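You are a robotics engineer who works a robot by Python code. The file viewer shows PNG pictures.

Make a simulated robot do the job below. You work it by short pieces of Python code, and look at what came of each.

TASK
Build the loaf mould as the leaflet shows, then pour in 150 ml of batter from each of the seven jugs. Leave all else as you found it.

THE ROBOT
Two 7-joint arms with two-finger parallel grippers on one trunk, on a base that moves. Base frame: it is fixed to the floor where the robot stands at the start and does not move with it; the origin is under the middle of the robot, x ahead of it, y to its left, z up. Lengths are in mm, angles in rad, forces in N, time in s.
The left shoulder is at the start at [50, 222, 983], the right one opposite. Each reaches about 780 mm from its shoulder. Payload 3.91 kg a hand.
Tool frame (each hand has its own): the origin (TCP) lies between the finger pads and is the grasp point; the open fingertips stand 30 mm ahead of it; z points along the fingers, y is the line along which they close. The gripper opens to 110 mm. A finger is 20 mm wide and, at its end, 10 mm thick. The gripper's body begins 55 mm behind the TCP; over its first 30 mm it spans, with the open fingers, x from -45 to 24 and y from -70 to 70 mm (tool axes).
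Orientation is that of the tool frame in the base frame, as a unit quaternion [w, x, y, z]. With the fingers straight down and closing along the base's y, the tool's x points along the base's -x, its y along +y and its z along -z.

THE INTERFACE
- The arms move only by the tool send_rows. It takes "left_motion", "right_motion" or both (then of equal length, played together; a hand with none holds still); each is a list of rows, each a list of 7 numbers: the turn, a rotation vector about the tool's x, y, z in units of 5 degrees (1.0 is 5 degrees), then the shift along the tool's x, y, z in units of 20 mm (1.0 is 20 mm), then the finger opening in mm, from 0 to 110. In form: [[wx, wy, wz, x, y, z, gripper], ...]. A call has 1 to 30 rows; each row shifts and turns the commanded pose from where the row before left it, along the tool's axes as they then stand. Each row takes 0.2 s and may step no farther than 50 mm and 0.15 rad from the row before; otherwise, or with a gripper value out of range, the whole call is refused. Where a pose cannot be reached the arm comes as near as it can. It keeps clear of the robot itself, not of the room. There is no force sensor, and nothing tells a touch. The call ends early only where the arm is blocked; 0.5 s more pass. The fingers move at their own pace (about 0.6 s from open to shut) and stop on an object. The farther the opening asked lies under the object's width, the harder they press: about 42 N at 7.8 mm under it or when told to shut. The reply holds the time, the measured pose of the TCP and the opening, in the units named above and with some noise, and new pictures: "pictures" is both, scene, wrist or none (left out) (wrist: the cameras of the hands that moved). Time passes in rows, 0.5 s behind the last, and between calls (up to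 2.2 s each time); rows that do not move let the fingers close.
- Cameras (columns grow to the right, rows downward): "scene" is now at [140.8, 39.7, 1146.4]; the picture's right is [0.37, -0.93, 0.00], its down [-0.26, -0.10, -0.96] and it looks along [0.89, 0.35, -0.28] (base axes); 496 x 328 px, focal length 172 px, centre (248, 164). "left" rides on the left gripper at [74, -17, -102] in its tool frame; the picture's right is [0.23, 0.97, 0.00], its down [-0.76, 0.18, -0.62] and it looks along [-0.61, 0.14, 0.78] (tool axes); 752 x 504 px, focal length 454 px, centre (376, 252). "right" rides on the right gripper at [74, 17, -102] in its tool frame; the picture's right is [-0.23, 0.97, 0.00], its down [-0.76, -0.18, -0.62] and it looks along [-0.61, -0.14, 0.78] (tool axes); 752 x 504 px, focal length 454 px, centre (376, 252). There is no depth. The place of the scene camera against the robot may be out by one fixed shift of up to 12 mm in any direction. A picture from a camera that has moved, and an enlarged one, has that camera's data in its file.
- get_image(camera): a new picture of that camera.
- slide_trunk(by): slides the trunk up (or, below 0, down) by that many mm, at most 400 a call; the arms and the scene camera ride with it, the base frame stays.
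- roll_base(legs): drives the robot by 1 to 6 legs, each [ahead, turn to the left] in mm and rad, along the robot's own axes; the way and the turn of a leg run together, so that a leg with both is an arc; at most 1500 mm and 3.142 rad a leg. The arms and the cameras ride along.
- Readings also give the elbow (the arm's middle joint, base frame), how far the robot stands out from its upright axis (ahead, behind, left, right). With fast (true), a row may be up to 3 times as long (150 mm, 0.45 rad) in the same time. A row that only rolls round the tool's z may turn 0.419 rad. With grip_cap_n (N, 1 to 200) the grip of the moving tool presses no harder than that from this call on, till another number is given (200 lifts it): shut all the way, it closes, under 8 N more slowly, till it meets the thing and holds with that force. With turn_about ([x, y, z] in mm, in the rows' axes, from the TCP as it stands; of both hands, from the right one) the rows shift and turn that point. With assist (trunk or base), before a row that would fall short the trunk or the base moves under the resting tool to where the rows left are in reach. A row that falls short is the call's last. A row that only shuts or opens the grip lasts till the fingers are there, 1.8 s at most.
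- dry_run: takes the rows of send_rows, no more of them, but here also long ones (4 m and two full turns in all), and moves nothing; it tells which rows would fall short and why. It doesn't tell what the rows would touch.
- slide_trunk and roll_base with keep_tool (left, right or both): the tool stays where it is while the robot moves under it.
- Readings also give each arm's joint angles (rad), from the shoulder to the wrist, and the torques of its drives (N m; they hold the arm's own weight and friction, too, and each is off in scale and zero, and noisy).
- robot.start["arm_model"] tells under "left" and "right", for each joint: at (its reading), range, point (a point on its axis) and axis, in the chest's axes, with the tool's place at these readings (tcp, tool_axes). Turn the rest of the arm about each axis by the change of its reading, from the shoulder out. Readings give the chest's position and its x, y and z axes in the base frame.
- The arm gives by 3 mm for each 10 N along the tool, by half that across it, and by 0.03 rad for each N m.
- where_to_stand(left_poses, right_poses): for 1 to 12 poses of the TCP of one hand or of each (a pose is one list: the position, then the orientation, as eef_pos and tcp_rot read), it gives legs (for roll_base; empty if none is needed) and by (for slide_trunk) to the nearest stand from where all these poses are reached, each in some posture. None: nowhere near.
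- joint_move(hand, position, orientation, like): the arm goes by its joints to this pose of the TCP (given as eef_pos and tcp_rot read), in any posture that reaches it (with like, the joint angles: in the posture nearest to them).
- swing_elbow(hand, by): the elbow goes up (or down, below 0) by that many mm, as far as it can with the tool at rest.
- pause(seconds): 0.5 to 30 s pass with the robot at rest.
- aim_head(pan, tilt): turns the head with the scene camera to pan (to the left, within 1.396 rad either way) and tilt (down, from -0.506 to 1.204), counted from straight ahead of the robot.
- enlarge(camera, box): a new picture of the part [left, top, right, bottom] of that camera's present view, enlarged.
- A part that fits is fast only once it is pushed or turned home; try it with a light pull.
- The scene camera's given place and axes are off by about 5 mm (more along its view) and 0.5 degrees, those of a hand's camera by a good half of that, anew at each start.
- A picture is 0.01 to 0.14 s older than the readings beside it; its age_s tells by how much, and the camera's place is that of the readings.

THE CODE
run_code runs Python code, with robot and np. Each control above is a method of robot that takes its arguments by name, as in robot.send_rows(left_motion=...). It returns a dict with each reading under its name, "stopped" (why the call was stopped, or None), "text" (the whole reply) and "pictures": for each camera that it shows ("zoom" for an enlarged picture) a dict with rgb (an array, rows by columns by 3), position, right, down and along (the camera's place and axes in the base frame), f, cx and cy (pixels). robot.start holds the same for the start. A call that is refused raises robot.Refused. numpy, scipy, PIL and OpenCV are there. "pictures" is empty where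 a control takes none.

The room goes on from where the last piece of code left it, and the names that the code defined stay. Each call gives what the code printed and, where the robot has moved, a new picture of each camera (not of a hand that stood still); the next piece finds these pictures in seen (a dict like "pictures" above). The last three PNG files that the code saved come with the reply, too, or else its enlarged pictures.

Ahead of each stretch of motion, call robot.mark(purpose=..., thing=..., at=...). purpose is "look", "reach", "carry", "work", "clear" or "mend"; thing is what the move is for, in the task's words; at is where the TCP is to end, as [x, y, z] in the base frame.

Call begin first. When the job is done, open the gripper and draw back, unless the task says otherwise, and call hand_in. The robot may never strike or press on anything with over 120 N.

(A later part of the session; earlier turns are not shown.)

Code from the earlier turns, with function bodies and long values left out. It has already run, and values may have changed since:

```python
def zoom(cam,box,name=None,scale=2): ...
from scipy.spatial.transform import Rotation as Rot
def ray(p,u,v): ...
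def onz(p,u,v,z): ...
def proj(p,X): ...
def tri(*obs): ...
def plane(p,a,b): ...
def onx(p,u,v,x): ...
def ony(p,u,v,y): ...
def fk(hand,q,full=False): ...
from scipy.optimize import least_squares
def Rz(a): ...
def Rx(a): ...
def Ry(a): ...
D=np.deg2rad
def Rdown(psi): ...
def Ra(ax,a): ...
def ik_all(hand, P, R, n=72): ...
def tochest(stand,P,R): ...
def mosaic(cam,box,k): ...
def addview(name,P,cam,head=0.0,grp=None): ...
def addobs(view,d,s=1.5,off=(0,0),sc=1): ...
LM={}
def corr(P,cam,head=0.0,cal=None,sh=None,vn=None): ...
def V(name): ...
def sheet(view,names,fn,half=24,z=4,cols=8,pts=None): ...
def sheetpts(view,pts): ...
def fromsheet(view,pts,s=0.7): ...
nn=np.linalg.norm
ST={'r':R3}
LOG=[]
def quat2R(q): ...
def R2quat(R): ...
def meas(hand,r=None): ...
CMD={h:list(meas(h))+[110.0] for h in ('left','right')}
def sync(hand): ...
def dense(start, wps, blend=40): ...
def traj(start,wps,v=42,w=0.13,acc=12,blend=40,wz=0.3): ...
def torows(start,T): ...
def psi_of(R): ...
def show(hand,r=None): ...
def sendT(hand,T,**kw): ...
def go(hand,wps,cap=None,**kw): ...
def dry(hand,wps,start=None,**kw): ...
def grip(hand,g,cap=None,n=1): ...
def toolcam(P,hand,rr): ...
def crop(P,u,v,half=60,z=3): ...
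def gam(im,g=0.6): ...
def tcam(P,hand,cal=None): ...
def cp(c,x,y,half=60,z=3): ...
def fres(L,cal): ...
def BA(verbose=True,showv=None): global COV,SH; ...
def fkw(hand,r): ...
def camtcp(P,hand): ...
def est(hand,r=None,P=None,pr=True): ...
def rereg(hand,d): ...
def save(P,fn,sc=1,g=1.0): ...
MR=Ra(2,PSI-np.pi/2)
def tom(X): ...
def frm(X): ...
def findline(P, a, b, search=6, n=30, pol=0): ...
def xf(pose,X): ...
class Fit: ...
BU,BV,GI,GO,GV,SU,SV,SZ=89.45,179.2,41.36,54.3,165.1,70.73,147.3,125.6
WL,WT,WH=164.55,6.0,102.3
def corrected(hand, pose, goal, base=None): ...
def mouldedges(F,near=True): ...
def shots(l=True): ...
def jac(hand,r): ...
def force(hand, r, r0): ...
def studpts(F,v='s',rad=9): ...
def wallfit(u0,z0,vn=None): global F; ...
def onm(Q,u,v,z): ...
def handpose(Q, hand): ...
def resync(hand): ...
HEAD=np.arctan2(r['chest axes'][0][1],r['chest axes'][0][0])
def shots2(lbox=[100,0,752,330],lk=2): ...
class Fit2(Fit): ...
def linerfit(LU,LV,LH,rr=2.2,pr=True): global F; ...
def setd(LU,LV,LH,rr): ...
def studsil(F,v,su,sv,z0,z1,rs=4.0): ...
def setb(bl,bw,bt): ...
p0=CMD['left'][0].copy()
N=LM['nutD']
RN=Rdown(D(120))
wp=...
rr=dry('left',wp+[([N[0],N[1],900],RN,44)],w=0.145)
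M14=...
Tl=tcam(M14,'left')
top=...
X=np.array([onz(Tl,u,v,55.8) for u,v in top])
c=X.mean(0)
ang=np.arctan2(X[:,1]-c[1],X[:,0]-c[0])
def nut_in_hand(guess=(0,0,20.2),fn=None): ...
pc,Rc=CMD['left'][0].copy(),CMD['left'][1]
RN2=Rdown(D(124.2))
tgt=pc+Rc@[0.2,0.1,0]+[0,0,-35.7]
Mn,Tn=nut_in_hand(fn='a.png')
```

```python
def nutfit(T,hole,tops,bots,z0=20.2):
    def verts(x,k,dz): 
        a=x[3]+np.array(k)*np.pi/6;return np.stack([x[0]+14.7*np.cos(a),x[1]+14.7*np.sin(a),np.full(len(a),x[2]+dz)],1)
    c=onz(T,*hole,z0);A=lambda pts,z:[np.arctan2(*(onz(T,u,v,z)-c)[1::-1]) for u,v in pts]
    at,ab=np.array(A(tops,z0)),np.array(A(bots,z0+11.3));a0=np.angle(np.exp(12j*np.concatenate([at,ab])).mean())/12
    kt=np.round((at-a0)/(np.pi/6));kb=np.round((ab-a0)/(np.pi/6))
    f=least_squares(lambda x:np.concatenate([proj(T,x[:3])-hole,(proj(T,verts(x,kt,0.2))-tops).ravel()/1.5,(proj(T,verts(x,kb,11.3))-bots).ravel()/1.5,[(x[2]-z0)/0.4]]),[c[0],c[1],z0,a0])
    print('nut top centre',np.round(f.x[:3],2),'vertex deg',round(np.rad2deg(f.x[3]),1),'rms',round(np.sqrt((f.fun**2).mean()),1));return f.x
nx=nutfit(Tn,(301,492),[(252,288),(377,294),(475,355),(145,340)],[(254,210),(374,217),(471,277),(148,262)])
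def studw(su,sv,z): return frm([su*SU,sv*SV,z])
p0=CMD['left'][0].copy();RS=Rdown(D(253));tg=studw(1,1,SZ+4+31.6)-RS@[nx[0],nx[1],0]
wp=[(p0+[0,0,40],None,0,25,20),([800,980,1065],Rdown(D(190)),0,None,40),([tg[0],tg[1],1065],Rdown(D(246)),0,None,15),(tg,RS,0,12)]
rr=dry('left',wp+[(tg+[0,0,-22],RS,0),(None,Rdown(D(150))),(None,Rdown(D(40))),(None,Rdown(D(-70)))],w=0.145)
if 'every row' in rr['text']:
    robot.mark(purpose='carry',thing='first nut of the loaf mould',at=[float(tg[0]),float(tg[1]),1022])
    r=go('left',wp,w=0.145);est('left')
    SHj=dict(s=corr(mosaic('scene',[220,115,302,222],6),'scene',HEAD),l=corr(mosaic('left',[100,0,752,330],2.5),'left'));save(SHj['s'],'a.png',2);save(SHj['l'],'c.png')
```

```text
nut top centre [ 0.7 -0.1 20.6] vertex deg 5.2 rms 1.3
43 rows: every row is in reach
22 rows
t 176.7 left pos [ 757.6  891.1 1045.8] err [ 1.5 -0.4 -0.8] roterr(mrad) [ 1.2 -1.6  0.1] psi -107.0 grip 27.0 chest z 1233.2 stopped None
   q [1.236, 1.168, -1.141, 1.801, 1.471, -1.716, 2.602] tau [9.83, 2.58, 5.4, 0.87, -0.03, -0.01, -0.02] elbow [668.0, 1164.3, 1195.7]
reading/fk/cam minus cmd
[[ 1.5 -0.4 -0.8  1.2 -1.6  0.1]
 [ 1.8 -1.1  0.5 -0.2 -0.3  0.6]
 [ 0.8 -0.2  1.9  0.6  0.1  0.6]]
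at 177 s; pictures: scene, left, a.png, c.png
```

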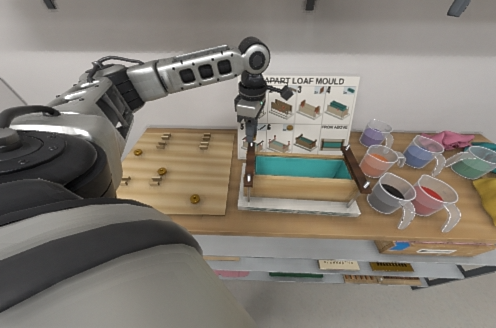

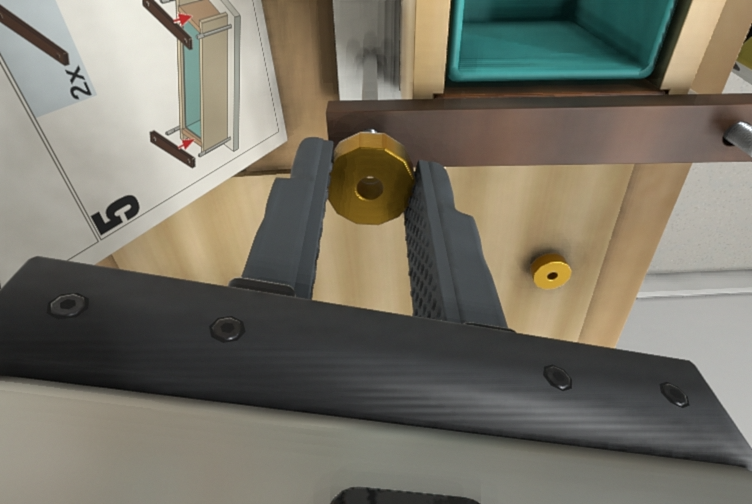

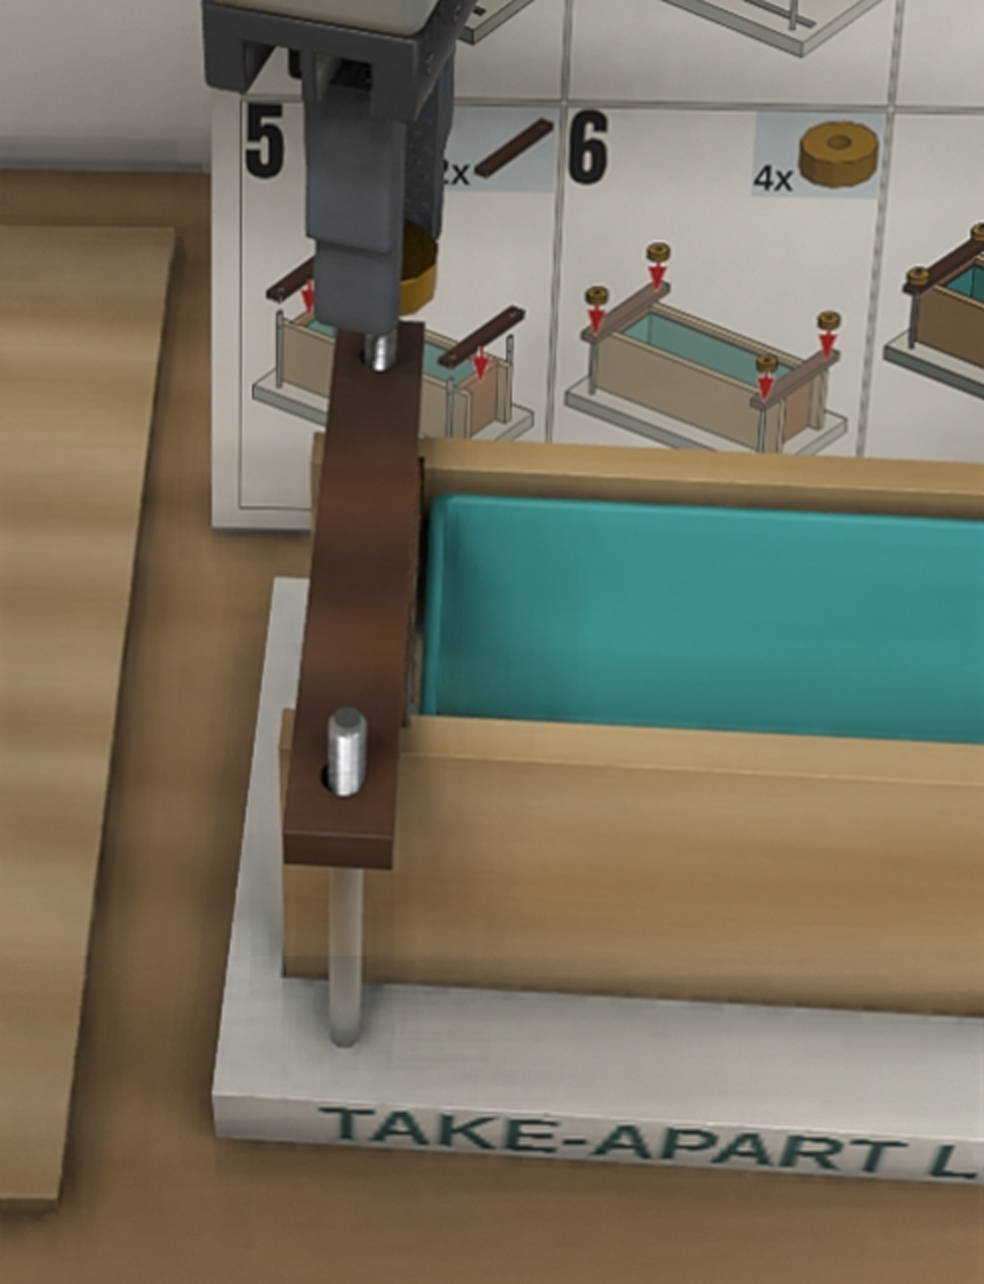

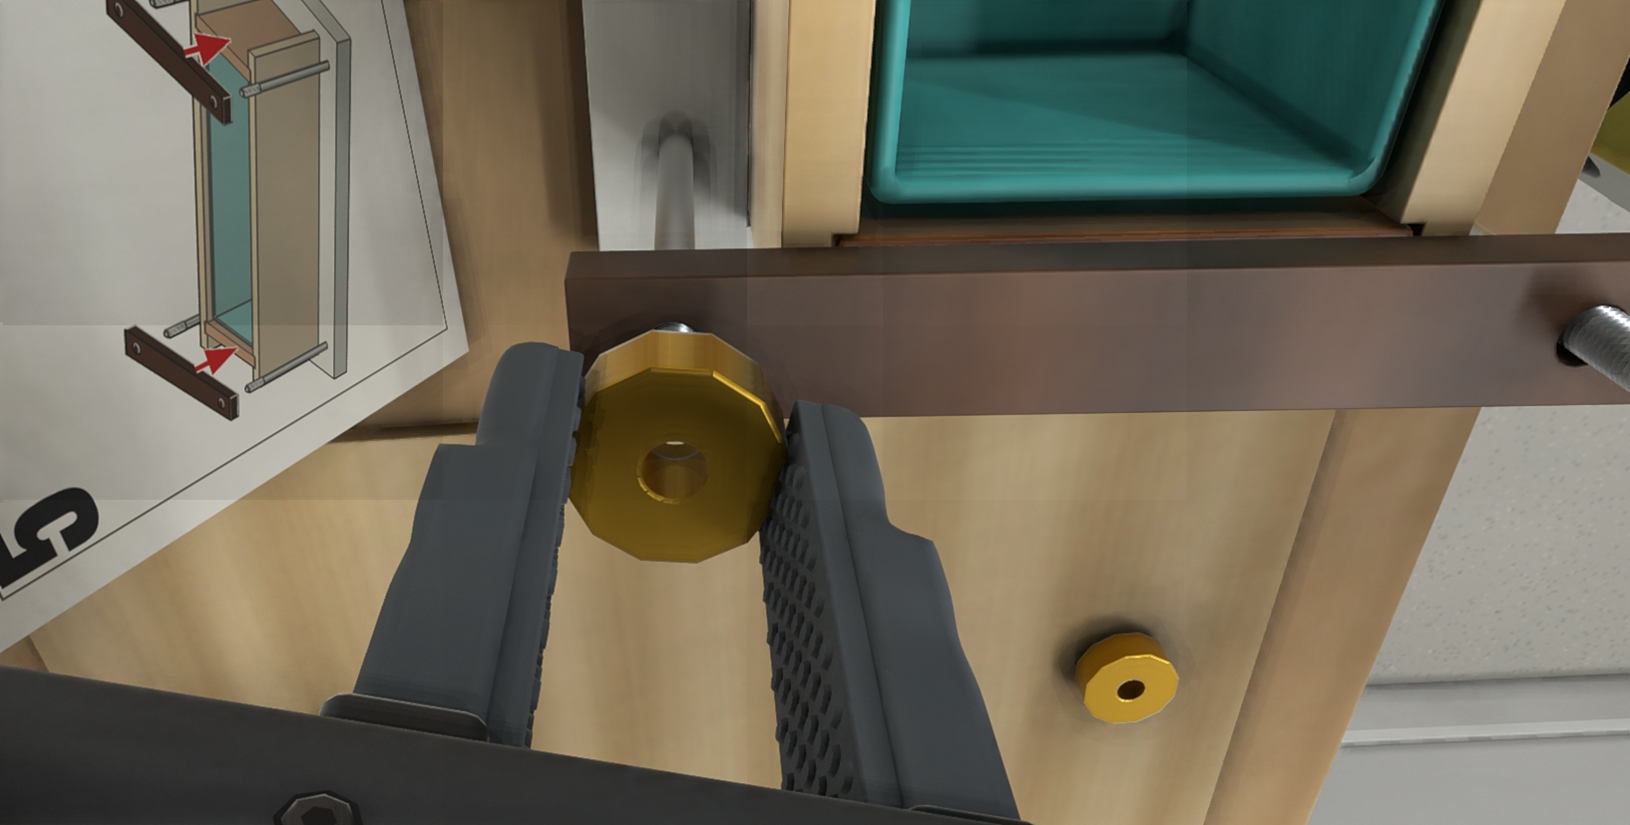

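```python
WOBJ=dict(w=([-47.85,-0.36,-8.68,0,1.5,0],[0.25,0.15,0.15,0.5,3,1]),w1=([47.77,-0.37,-8.69,0,-0.3,0],[0.25,0.15,0.15,0.5,2,1]))
F=Fit2(dict(l=SHj['l']),dict(WOBJ))
F.point('l','w1',[-WT,134.85,WH],860,233,1.5);F.point('l','w',[WT,134.85,WH],1397,223,2);F.point('l',None,[0,0,0],0,0,1e6);F.solve(False)
F.edge('l','w1',[-WT,90,WH],[-WT,130,WH],3,px=[(875,10),(861,225)]);F.edge('l','w1',[WT,90,WH],[WT,130,WH],3,px=[(789,10),(782,240)],sig=1);F.edge('l','w',[-WT,90,WH],[-WT,130,WH],3,px=[(1560,10),(1473,225)],sig=1);F.edge('l','w',[WT,90,WH],[WT,130,WH],3,px=[(1476,10),(1400,215)])
F.edge('l',None,[BU,120,0],[BU,170,0],3,px=[(583,10),(599,240)]);F.edge('l',None,[GO,120,0],[GO,160,0],3,px=[(750,10),(748,215)],sig=2)
studsil(F,'l',SU,SV,8,35)
F.point('l',None,tom(LM['nutB']),1131,689,3)
F.solve()
Q=F.cam('l');print('stud foot px',proj(Q,frm([SU,SV-4,0])),'stud at bar',proj(Q,frm([SU+0.5,SV-4,104.8])),'near stud',proj(Q,frm([-SU,SV,104.8])))
ph,Rh=handpose(Q,'left');print('hand',tom(ph),1000*Rot.from_matrix(Rh@RS.T).as_rotvec(),'nut bottom',tom(ph+Rh@[nx[0],nx[1],nx[2]+11.3]),'stud',SU,SV,SZ)
```

```text
l [ 0.8  0.2  0.3 -0.1  1.7  2.2]
w [-47.98, -0.33, -8.67, -0.03, -2.34, 0.13] +- [0.25, 0.14, 0.15, 0.5, 3.42, 0.97]
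w1 [47.77, -0.43, -8.73, 0.0, -0.43, 0.02] +- [0.2, 0.15, 0.15, 0.5, 1.73, 0.93]
  big l w1 [  6.   90.  102.3] [  6.  130.  102.3] [-2.1 -1.7]
  big l None [ 54.3 120.    0. ] [ 54.3 160.    0. ] [-3.4 -4.3]
stud foot px [674.8 130.6] stud at bar [670.6 321.7] near stud [1589.8  326.9]
hand [ 70.7 148.2 162.9] [ 0.9  2.8 -0. ] nut bottom [ 70.5 147.6 131.1] stud 70.73 147.3 125.6
at 177 s; pictures: none, as the robot has not moved
```

```python
robot.mark(purpose='work',thing='first nut onto its stud',at=[756,891,1022])
rfree=ST['r'];d0=est('left',pr=False);zoff=131.1-(CMD['left'][0][2]+d0[2])
def nutz(): 
    d=est('left',pr=False);z=CMD['left'][0][2]+d[2]+zoff;print('nut bottom %.1f (bar top 104.8)'%z,'give',d-d0);force('left',ST['r'],rfree);return z,d-d0
pc=CMD['left'][0]+MR@[0.15,-0.3,0]
r=go('left',[(pc+[0,0,-10],None,0)],v=3,acc=3);z,d=nutz()
if d[2]<1.5:
    r=go('left',[(pc+[0,0,-15],None,0)],v=3,acc=3);z,d=nutz()
save(mosaic('left',[280,60,490,230],4),'a.png',1,0.8);save(mosaic('scene',[232,122,273,160],6),'b.png',3)
```

```text
4 rows
t 177.8 left pos [ 757.4  891.1 1036.2] err [ 1.2 -0.1 -0.4] roterr(mrad) [ 1.2 -1.6  0.1] psi -107.0 grip 27.0 chest z 1233.2 stopped None
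   q [1.215, 1.168, -1.148, 1.799, 1.457, -1.691, 2.599] tau [9.74, 2.46, 5.42, 0.79, -0.03, -0.03, 0.03] elbow [667.1, 1162.3, 1194.5]
nut bottom 121.0 (bar top 104.8) give [ 0.2  0.  -0.1  0.1 -0.1 -0.7]
F [ 0.3 -0.6 -0. ] M [0.12, 0.06, 0.05]
3 rows
t 178.7 left pos [ 756.7  890.8 1030.8] err [ 0.5 -0.4 -0.8] roterr(mrad) [ 1.2 -1.6  0.1] psi -107.0 grip 27.0 chest z 1233.2 stopped None
   q [1.203, 1.168, -1.154, 1.799, 1.45, -1.677, 2.599] tau [9.6, 2.28, 5.31, 1.02, 0.0, -0.03, 0.02] elbow [666.4, 1165.8, 1195.2]
nut bottom 115.6 (bar top 104.8) give [-0.2  0.1 -0.5  0.3  0.5 -0.3]
F [-0.6 -0.6 -0.3] M [0.13, -0.07, 0.04]
at 179 s; pictures: scene, left, a.png, b.png
```

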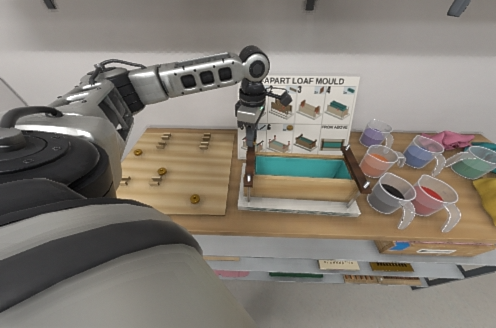

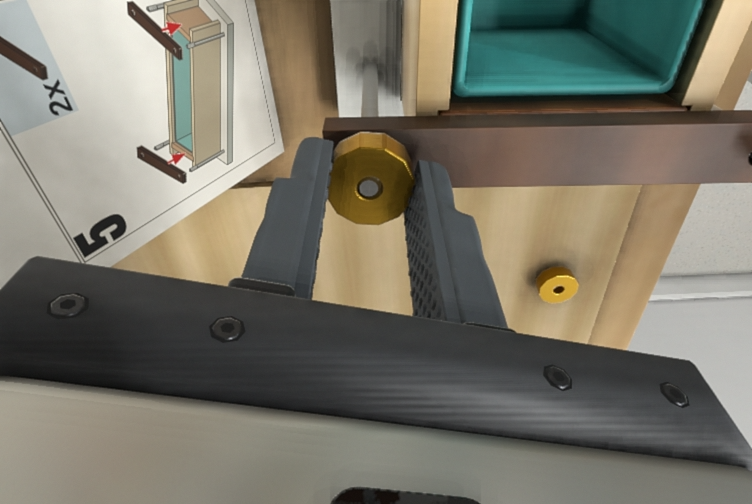

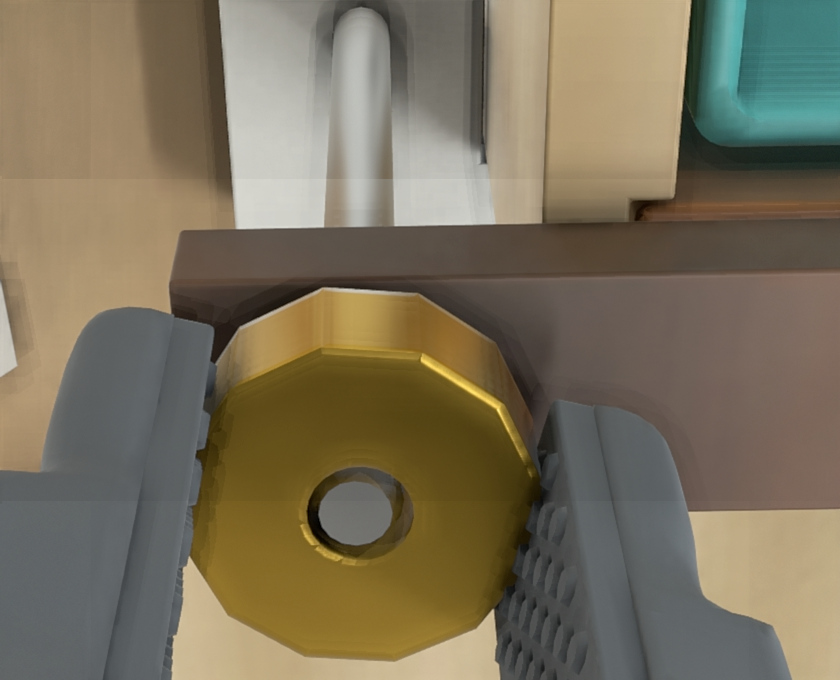

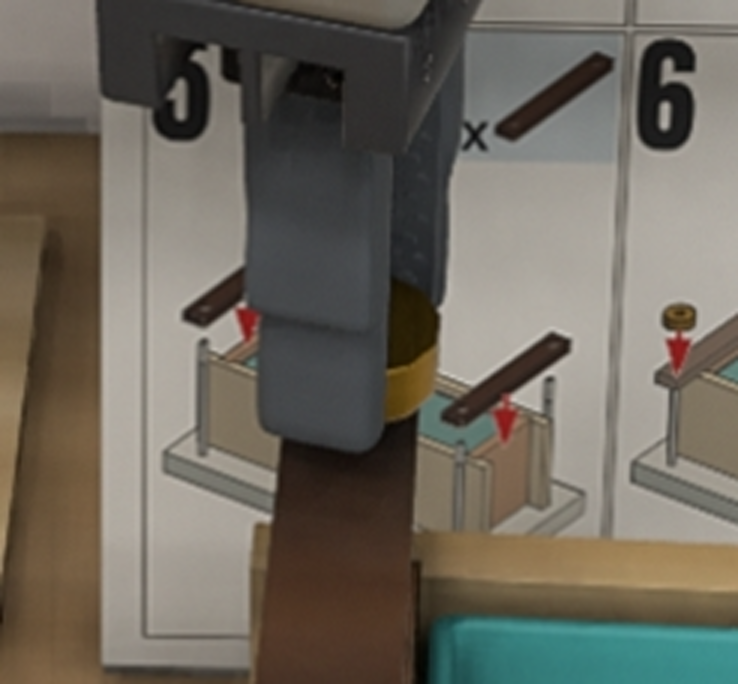

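```python
import inspect
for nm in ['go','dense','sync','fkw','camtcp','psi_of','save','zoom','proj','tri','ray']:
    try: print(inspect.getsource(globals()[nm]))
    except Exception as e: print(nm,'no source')
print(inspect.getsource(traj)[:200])
np.set_printoptions(precision=2,suppress=True)
nutz()
print(pc, zoff, d0, studw(-1,1,SZ))
save(mosaic('left',[280,60,490,230],4),'a.png',1,0.8)
save(mosaic('scene',[228,125,392,222],6),'b.png',1,0.8)
```

```text
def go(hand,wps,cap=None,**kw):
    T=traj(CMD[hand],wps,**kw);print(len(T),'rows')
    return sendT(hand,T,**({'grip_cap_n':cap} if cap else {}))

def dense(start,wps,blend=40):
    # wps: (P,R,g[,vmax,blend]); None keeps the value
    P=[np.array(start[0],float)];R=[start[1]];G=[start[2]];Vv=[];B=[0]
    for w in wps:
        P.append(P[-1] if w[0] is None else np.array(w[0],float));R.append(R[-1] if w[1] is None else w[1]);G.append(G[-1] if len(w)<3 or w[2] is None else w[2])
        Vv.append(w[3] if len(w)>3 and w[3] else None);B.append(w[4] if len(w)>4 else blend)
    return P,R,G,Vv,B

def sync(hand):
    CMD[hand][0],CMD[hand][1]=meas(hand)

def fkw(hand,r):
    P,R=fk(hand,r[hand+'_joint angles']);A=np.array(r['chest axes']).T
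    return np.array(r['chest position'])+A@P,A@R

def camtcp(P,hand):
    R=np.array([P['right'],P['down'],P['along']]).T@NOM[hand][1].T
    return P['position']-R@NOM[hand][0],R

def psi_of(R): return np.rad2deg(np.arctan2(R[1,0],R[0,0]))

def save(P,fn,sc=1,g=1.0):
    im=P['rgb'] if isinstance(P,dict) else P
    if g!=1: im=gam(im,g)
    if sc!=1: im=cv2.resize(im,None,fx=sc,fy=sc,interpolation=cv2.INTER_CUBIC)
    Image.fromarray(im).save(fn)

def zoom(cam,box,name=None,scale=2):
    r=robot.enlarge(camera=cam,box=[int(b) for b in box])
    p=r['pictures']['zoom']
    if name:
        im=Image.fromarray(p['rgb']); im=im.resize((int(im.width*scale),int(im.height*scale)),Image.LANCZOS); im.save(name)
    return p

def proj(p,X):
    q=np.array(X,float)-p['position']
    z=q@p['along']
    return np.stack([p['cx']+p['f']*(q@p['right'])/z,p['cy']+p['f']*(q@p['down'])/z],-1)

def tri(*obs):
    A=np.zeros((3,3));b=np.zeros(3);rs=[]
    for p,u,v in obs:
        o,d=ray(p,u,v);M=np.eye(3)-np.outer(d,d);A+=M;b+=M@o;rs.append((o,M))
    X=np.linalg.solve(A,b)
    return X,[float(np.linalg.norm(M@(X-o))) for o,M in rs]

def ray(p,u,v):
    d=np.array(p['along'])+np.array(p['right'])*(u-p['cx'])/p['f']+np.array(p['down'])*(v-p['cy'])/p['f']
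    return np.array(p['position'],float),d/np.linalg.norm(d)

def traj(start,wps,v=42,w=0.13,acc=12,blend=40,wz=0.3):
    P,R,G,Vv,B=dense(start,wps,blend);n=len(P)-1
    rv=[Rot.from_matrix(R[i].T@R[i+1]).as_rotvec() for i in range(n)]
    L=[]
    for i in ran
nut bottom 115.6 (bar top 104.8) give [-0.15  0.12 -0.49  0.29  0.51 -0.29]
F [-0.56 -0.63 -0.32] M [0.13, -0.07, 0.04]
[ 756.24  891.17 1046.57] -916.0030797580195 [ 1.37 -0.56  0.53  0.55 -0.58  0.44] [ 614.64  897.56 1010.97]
at 179 s; pictures: a.png, b.png
```

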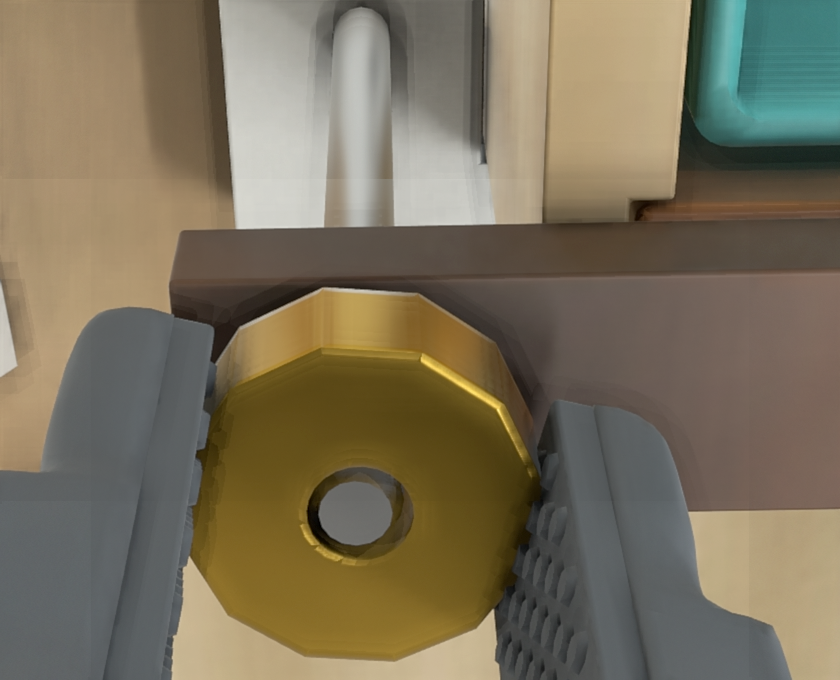

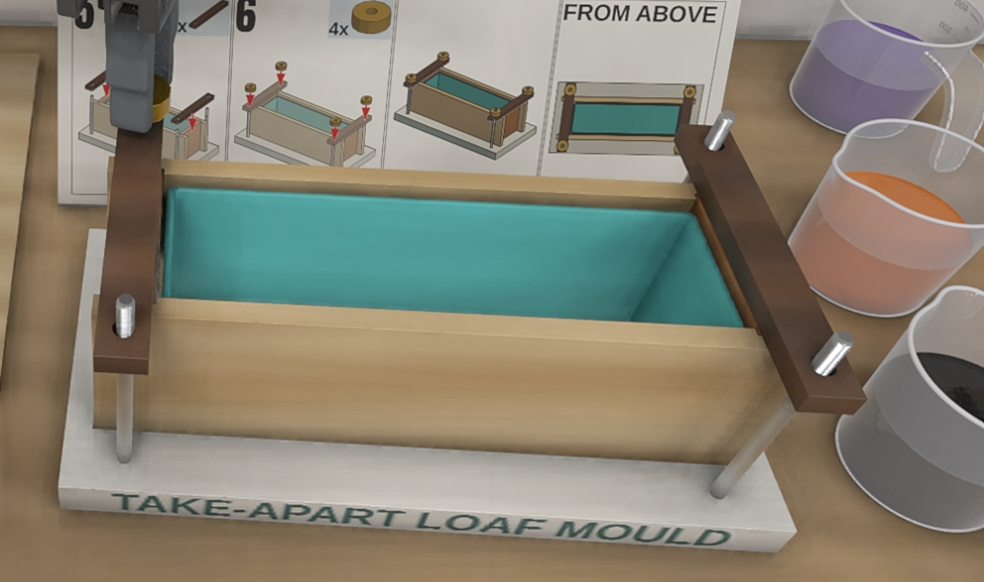

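```python
p,R,g=CMD['left']
tgt=p+[0,0,-11.5]
robot.mark(purpose='work',thing='nut on far-left stud',at=[float(x) for x in tgt])
go('left',[(tgt,R,0)],v=4,acc=4)
nutz()
save(mosaic('left',[280,60,490,230],4),'a.png',1,0.8)
save(mosaic('scene',[228,115,310,170],6),'b.png',2,0.8)
```

```text
4 rows
t 179.9 left pos [ 757.6  890.9 1029.4] err [ 1.36 -0.27  9.33] roterr(mrad) [-2.03 -3.99  1.31] psi -106.9 grip 27.0 chest z 1232.5 stopped None
   q [1.196, 1.166, -1.152, 1.796, 1.443, -1.67, 2.597] tau [2.19, 0.93, 0.13, 0.25, -0.07, 0.64, 0.01] elbow [668.0, 1162.9, 1190.5]
nut bottom 113.6 (bar top 104.8) give [-0.34  0.7   9.01 -2.42 -4.26  0.52]
F [  0.18  -1.7  -20.69] M [-0.32, -0.18, 0.03]
at 180 s; pictures: scene, a.png, b.png
```

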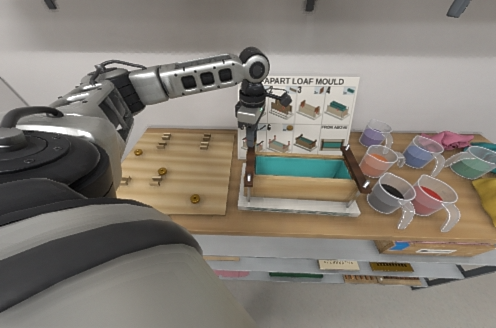

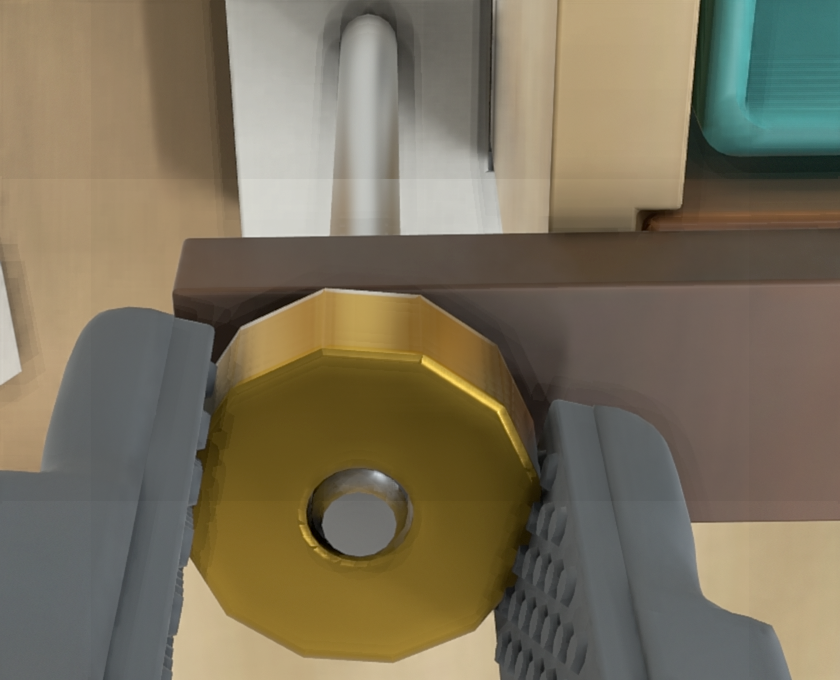

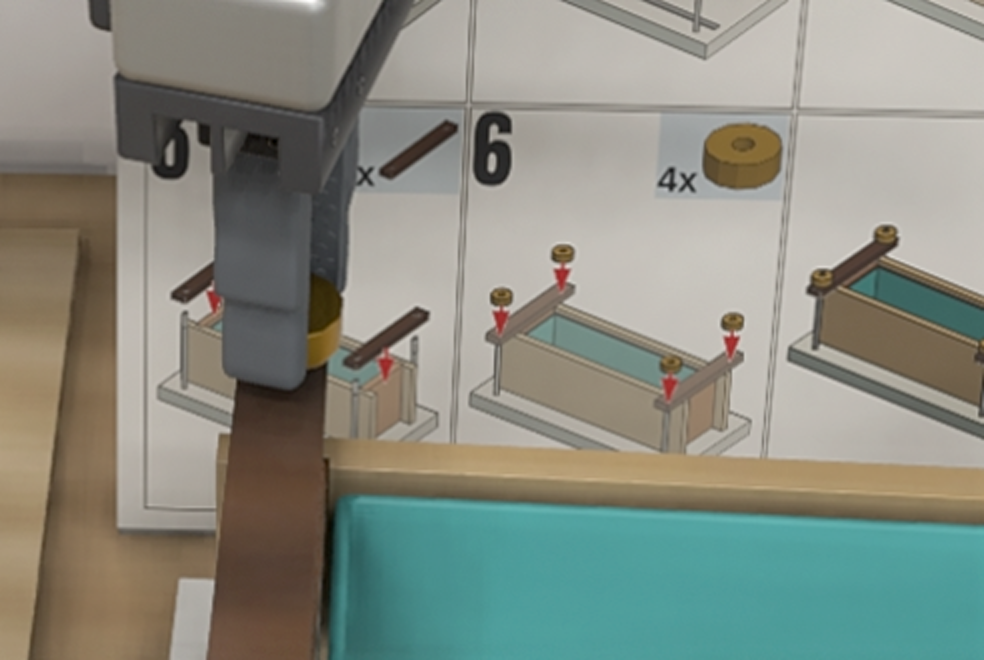

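```python
def spin(hand,deg,c,step=0.30,dz=0.0,g=None):
    # roll about the tool-z axis through point c (tool frame); deg>0 = clockwise from above
    p,R,g0=CMD[hand];g=g0 if g is None else g
    a=D(deg);n=max(2,int(np.ceil(abs(a)/step))+1)
    wts=np.ones(n);wts[0]=wts[-1]=0.5;st=a*wts/wts.sum()
    rows=[[0,0,float(s/D(5)),0,0,float(dz*w/wts.sum()/20),float(g)] for s,w in zip(st,wts)]
    r=robot.send_rows(**{hand+'_motion':rows},turn_about=[float(x) for x in c]);ST['r']=r
    c=np.array(c,float);pc_=p+R@c+R[:,2]*dz;R2_=R@Rot.from_rotvec([0,0,a]).as_matrix()
    CMD[hand]=[pc_-R2_@c,R2_,g];LOG.append((hand,list(CMD[hand]),{a:b for a,b in r.items() if a!='pictures'}))
    if r['stopped']: print(r['text'])
    show(hand);return r
print(CMD['left'][1])
robot.mark(purpose='work',thing='nut on far-left stud',at=[757,891,1026])
r=spin('left',150,[0.7,-0.1,0],step=0.25)
nutz()
save(mosaic('left',[280,60,490,230],4),'a.png',1,0.8)
save(mosaic('scene',[228,115,310,170],6),'b.png',2,0.8)
```

```text
[[-0.29 -0.96  0.  ]
 [-0.96  0.29  0.  ]
 [ 0.    0.   -1.  ]]
t 182.7 left pos [ 756.8  890.4 1028.8] err [0.42 0.59 8.73] roterr(mrad) [-0.93 -4.38  5.67] psi 103.3 grip 27.0 chest z 1234.8 stopped None
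   q [1.232, 1.171, -1.204, 1.796, 1.454, -1.649, -0.012] tau [4.31, 0.14, 1.75, 0.88, -0.01, 0.92, -0.02] elbow [671.4, 1162.9, 1194.5]
nut bottom 113.3 (bar top 104.8) give [-1.29  0.89  8.69 -2.82 -3.98  5.45]
F [ -0.21  -4.42 -15.73] M [-0.08, -0.25, 0.0]
at 183 s; pictures: scene, left, a.png, b.png
```

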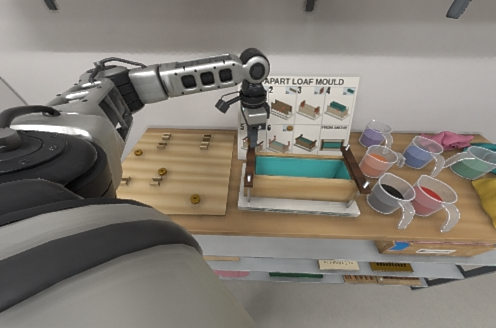

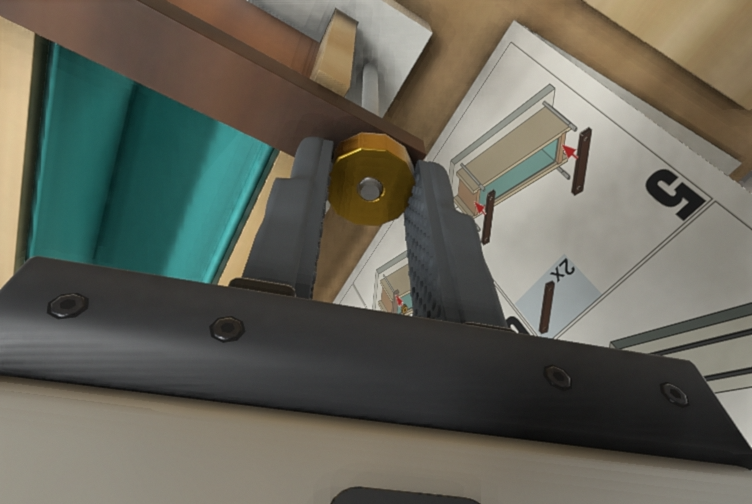

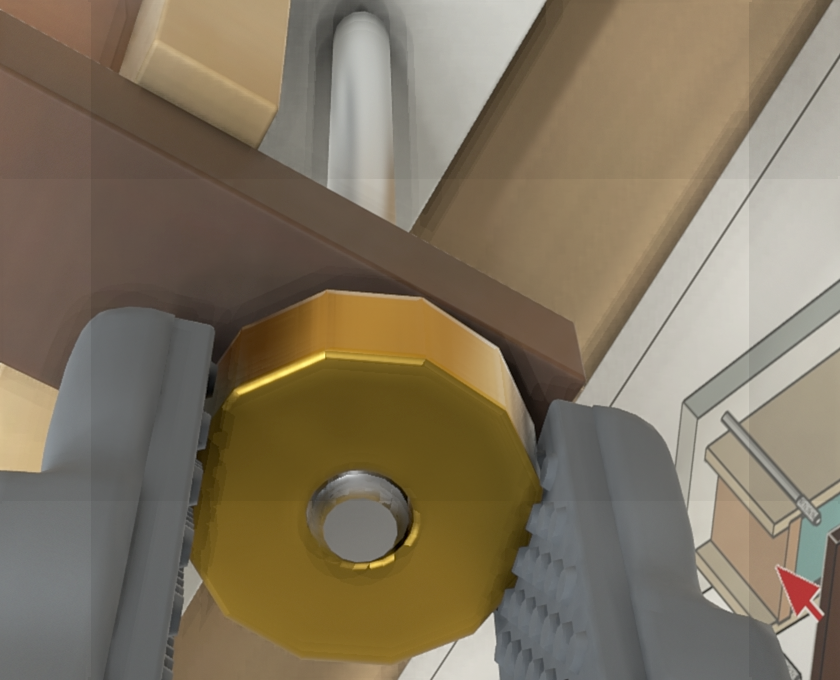

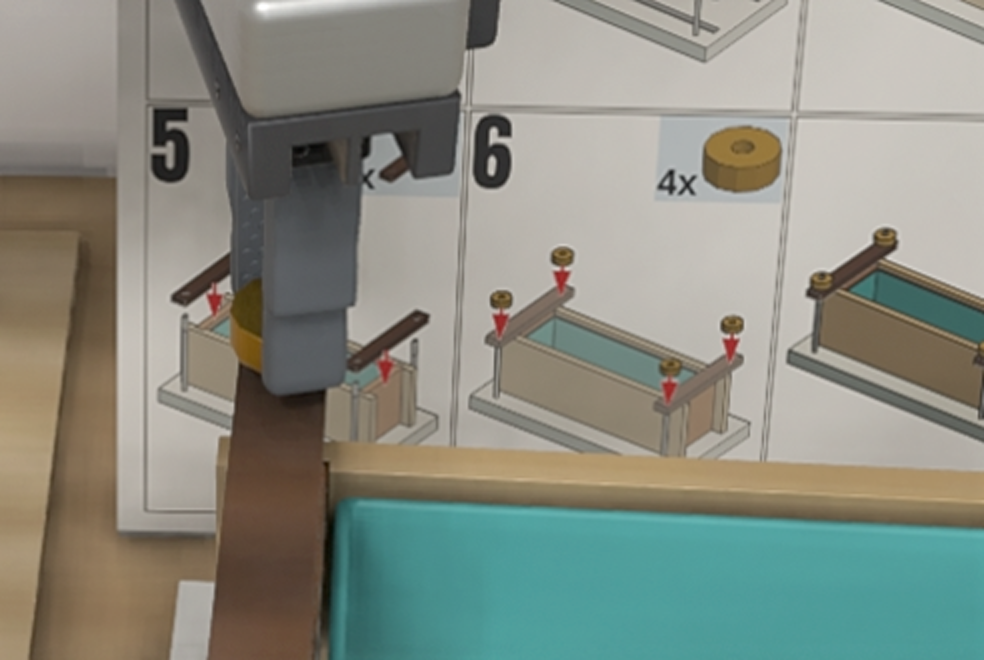

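```python
save(mosaic('left',[440,70,620,260],6),'a.png',1,0.8)
save(mosaic('scene',[258,105,340,160],6),'b.png',3,0.9)
save(mosaic('right',[365,40,490,124],6),'c.png',2,0.8)
```

```text
at 183 s; pictures: a.png, b.png, c.png
```

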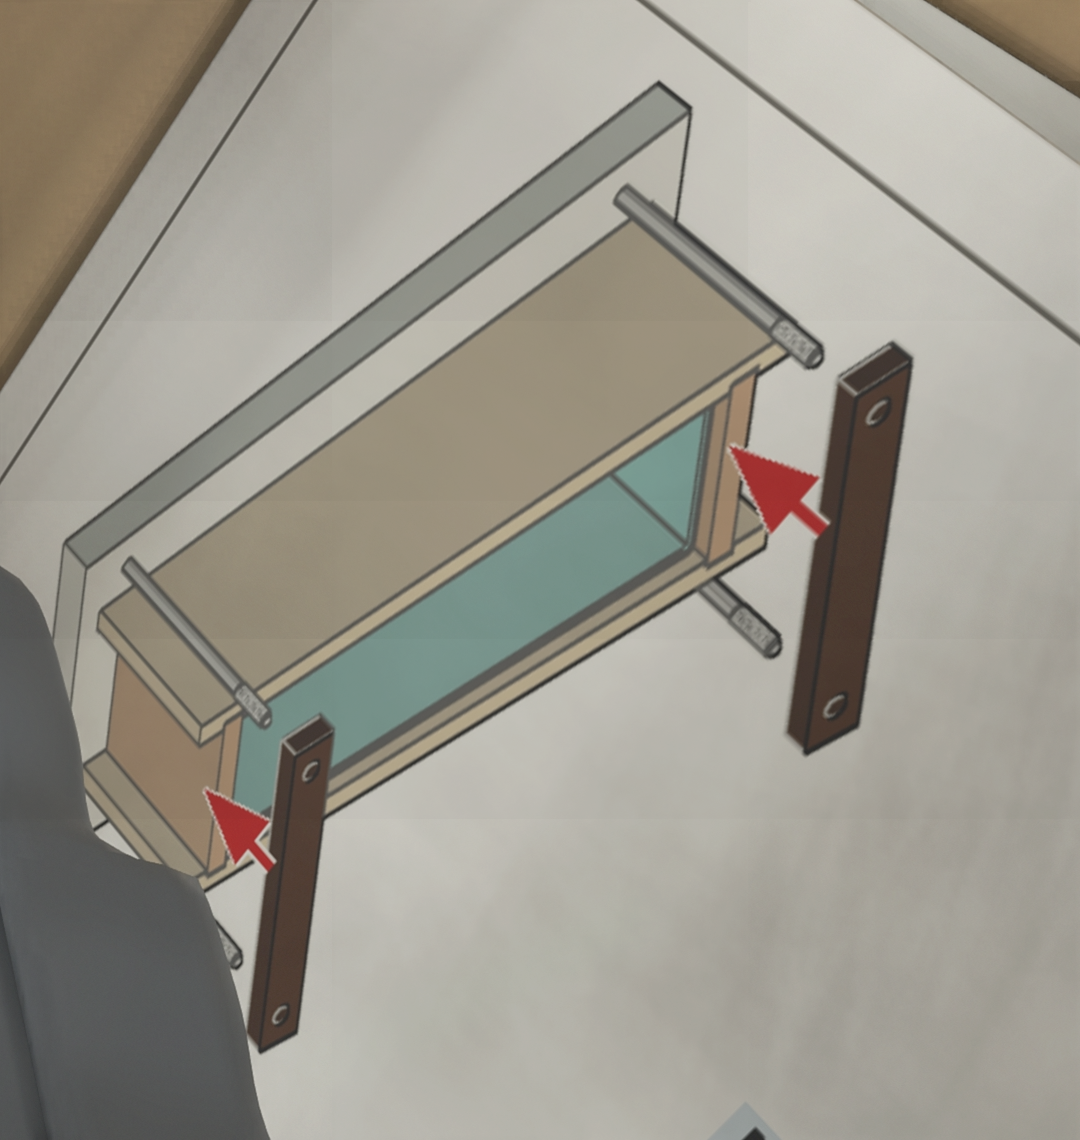

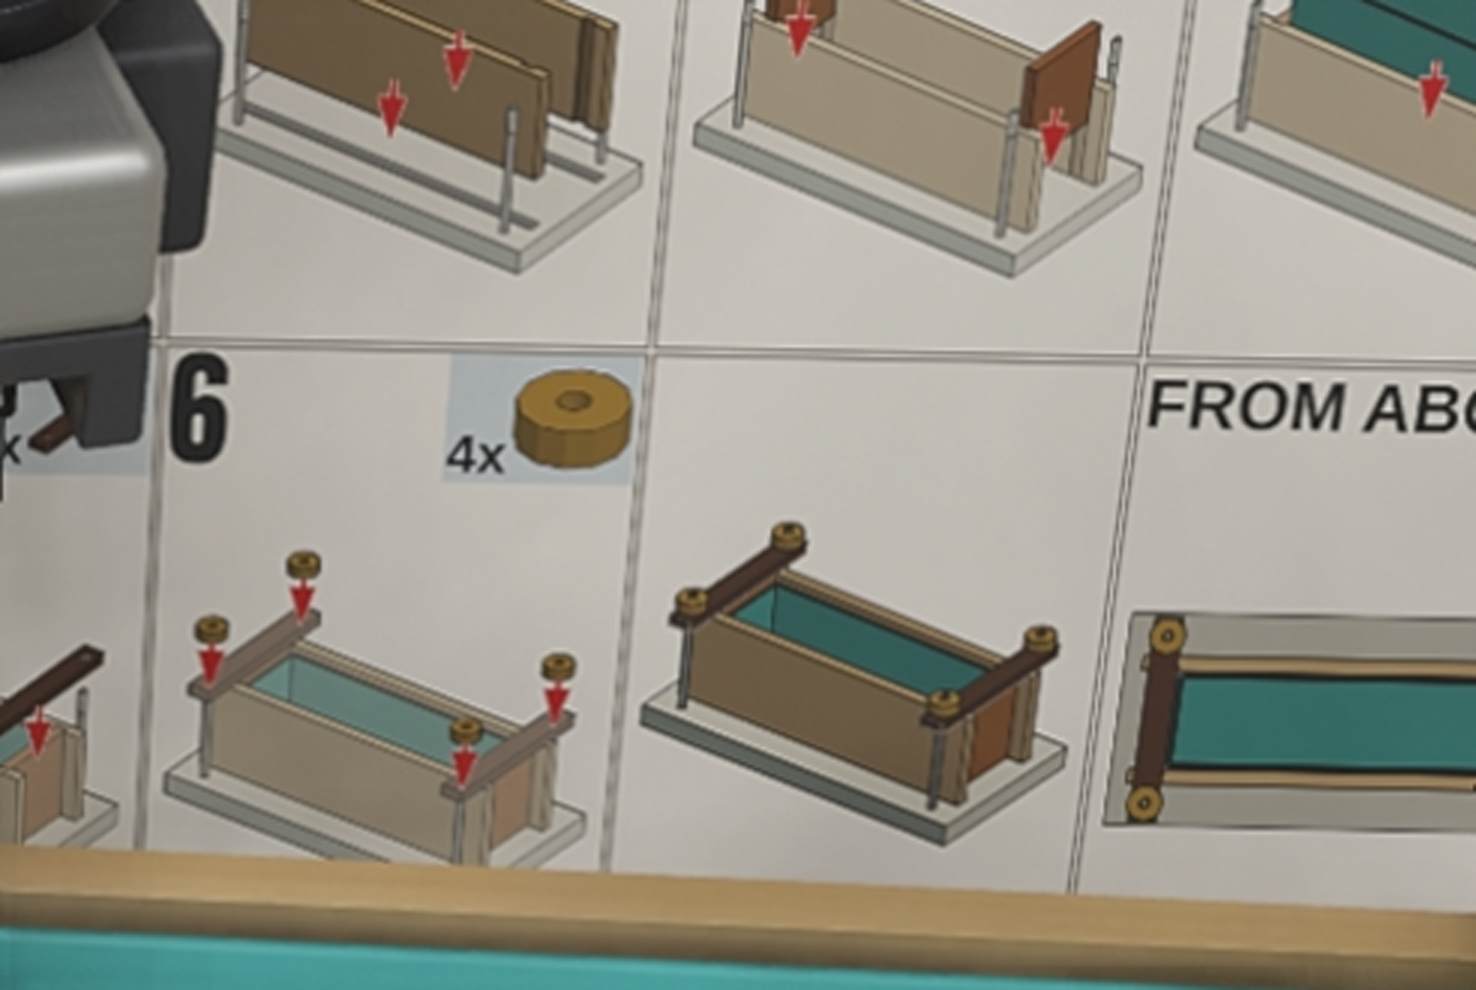

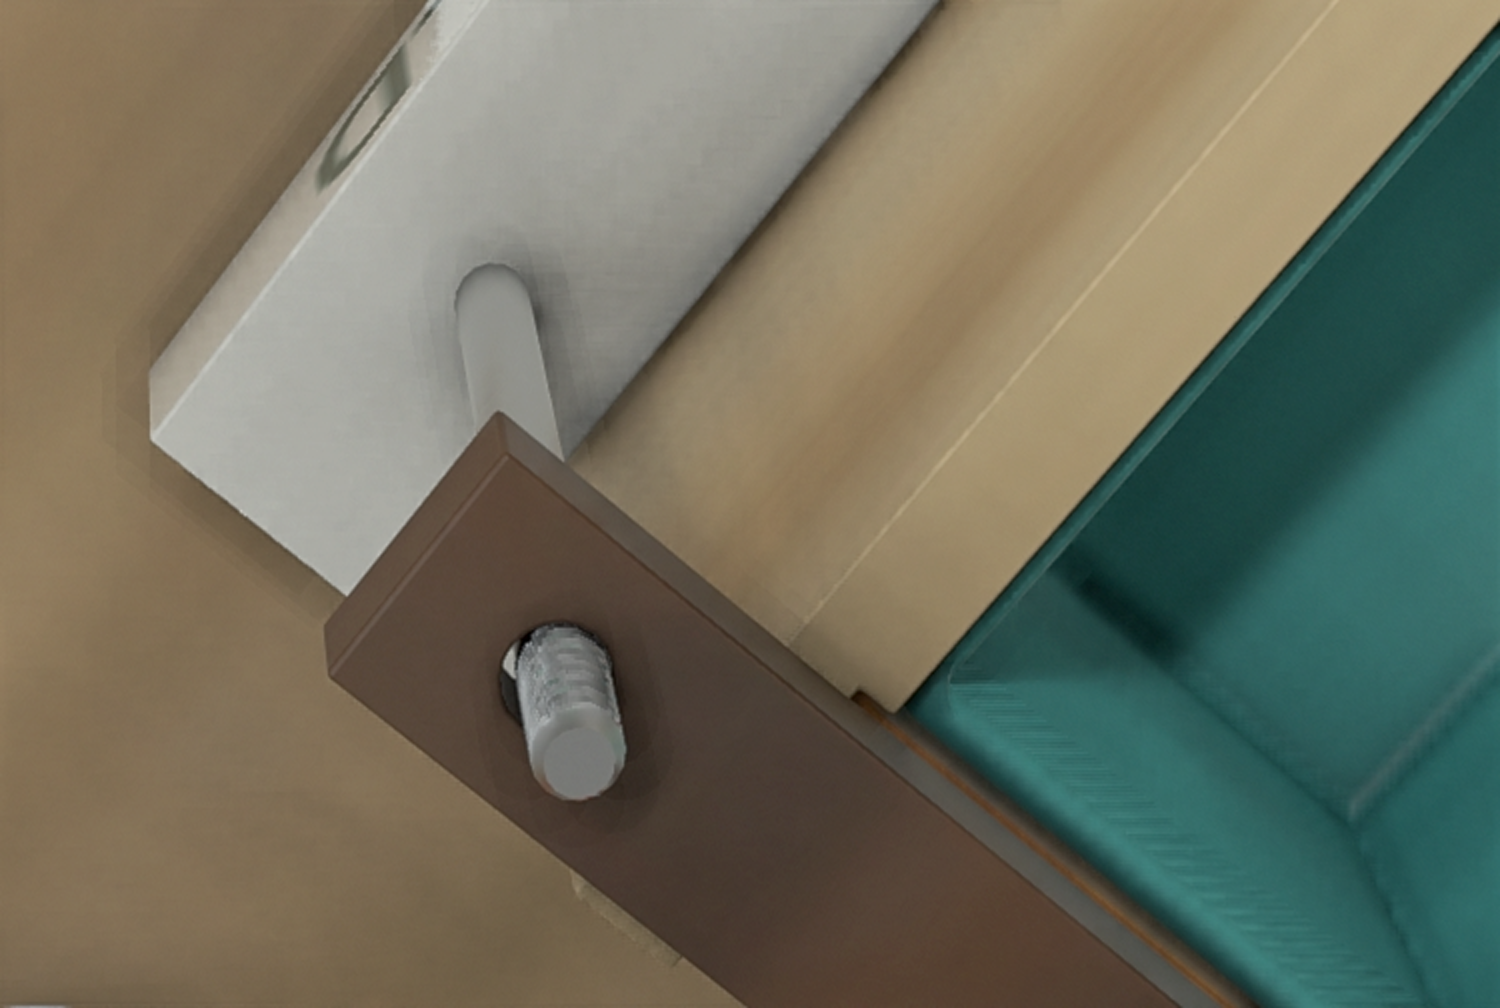

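```python
NS=[mosaic('left',[310,90,435,230],6)]
robot.mark(purpose='work',thing='nut on far-left stud',at=[757,891,1026])
r=spin('left',162,[0.7,-0.1,0],step=0.3)
nutz()
NS.append(mosaic('left',[310,90,435,230],6))
save(np.hstack([NS[0]['rgb'],NS[1]['rgb']]),'a.png',1,0.8)
save(mosaic('scene',[228,115,310,170],6),'b.png',2,0.8)
```

```text
t 185.3 left pos [ 756.6  890.  1027.7] err [ 0.92 -1.02  7.63] roterr(mrad) [-3.94 -6.96  8.56] psi -58.5 grip 27.0 chest z 1232.3 stopped None
   q [1.286, 1.182, -1.267, 1.801, 1.471, -1.628, -2.836] tau [4.67, -0.19, 1.66, 0.54, 0.58, 0.06, -0.02] elbow [670.2, 1167.0, 1200.4]
nut bottom 112.6 (bar top 104.8) give [ 0.01  0.24  7.95 -5.08 -5.55  6.23]
F [  1.94  -6.9  -12.51] M [1.08, 0.93, 0.0]
at 185 s; pictures: scene, left, a.png, b.png
```

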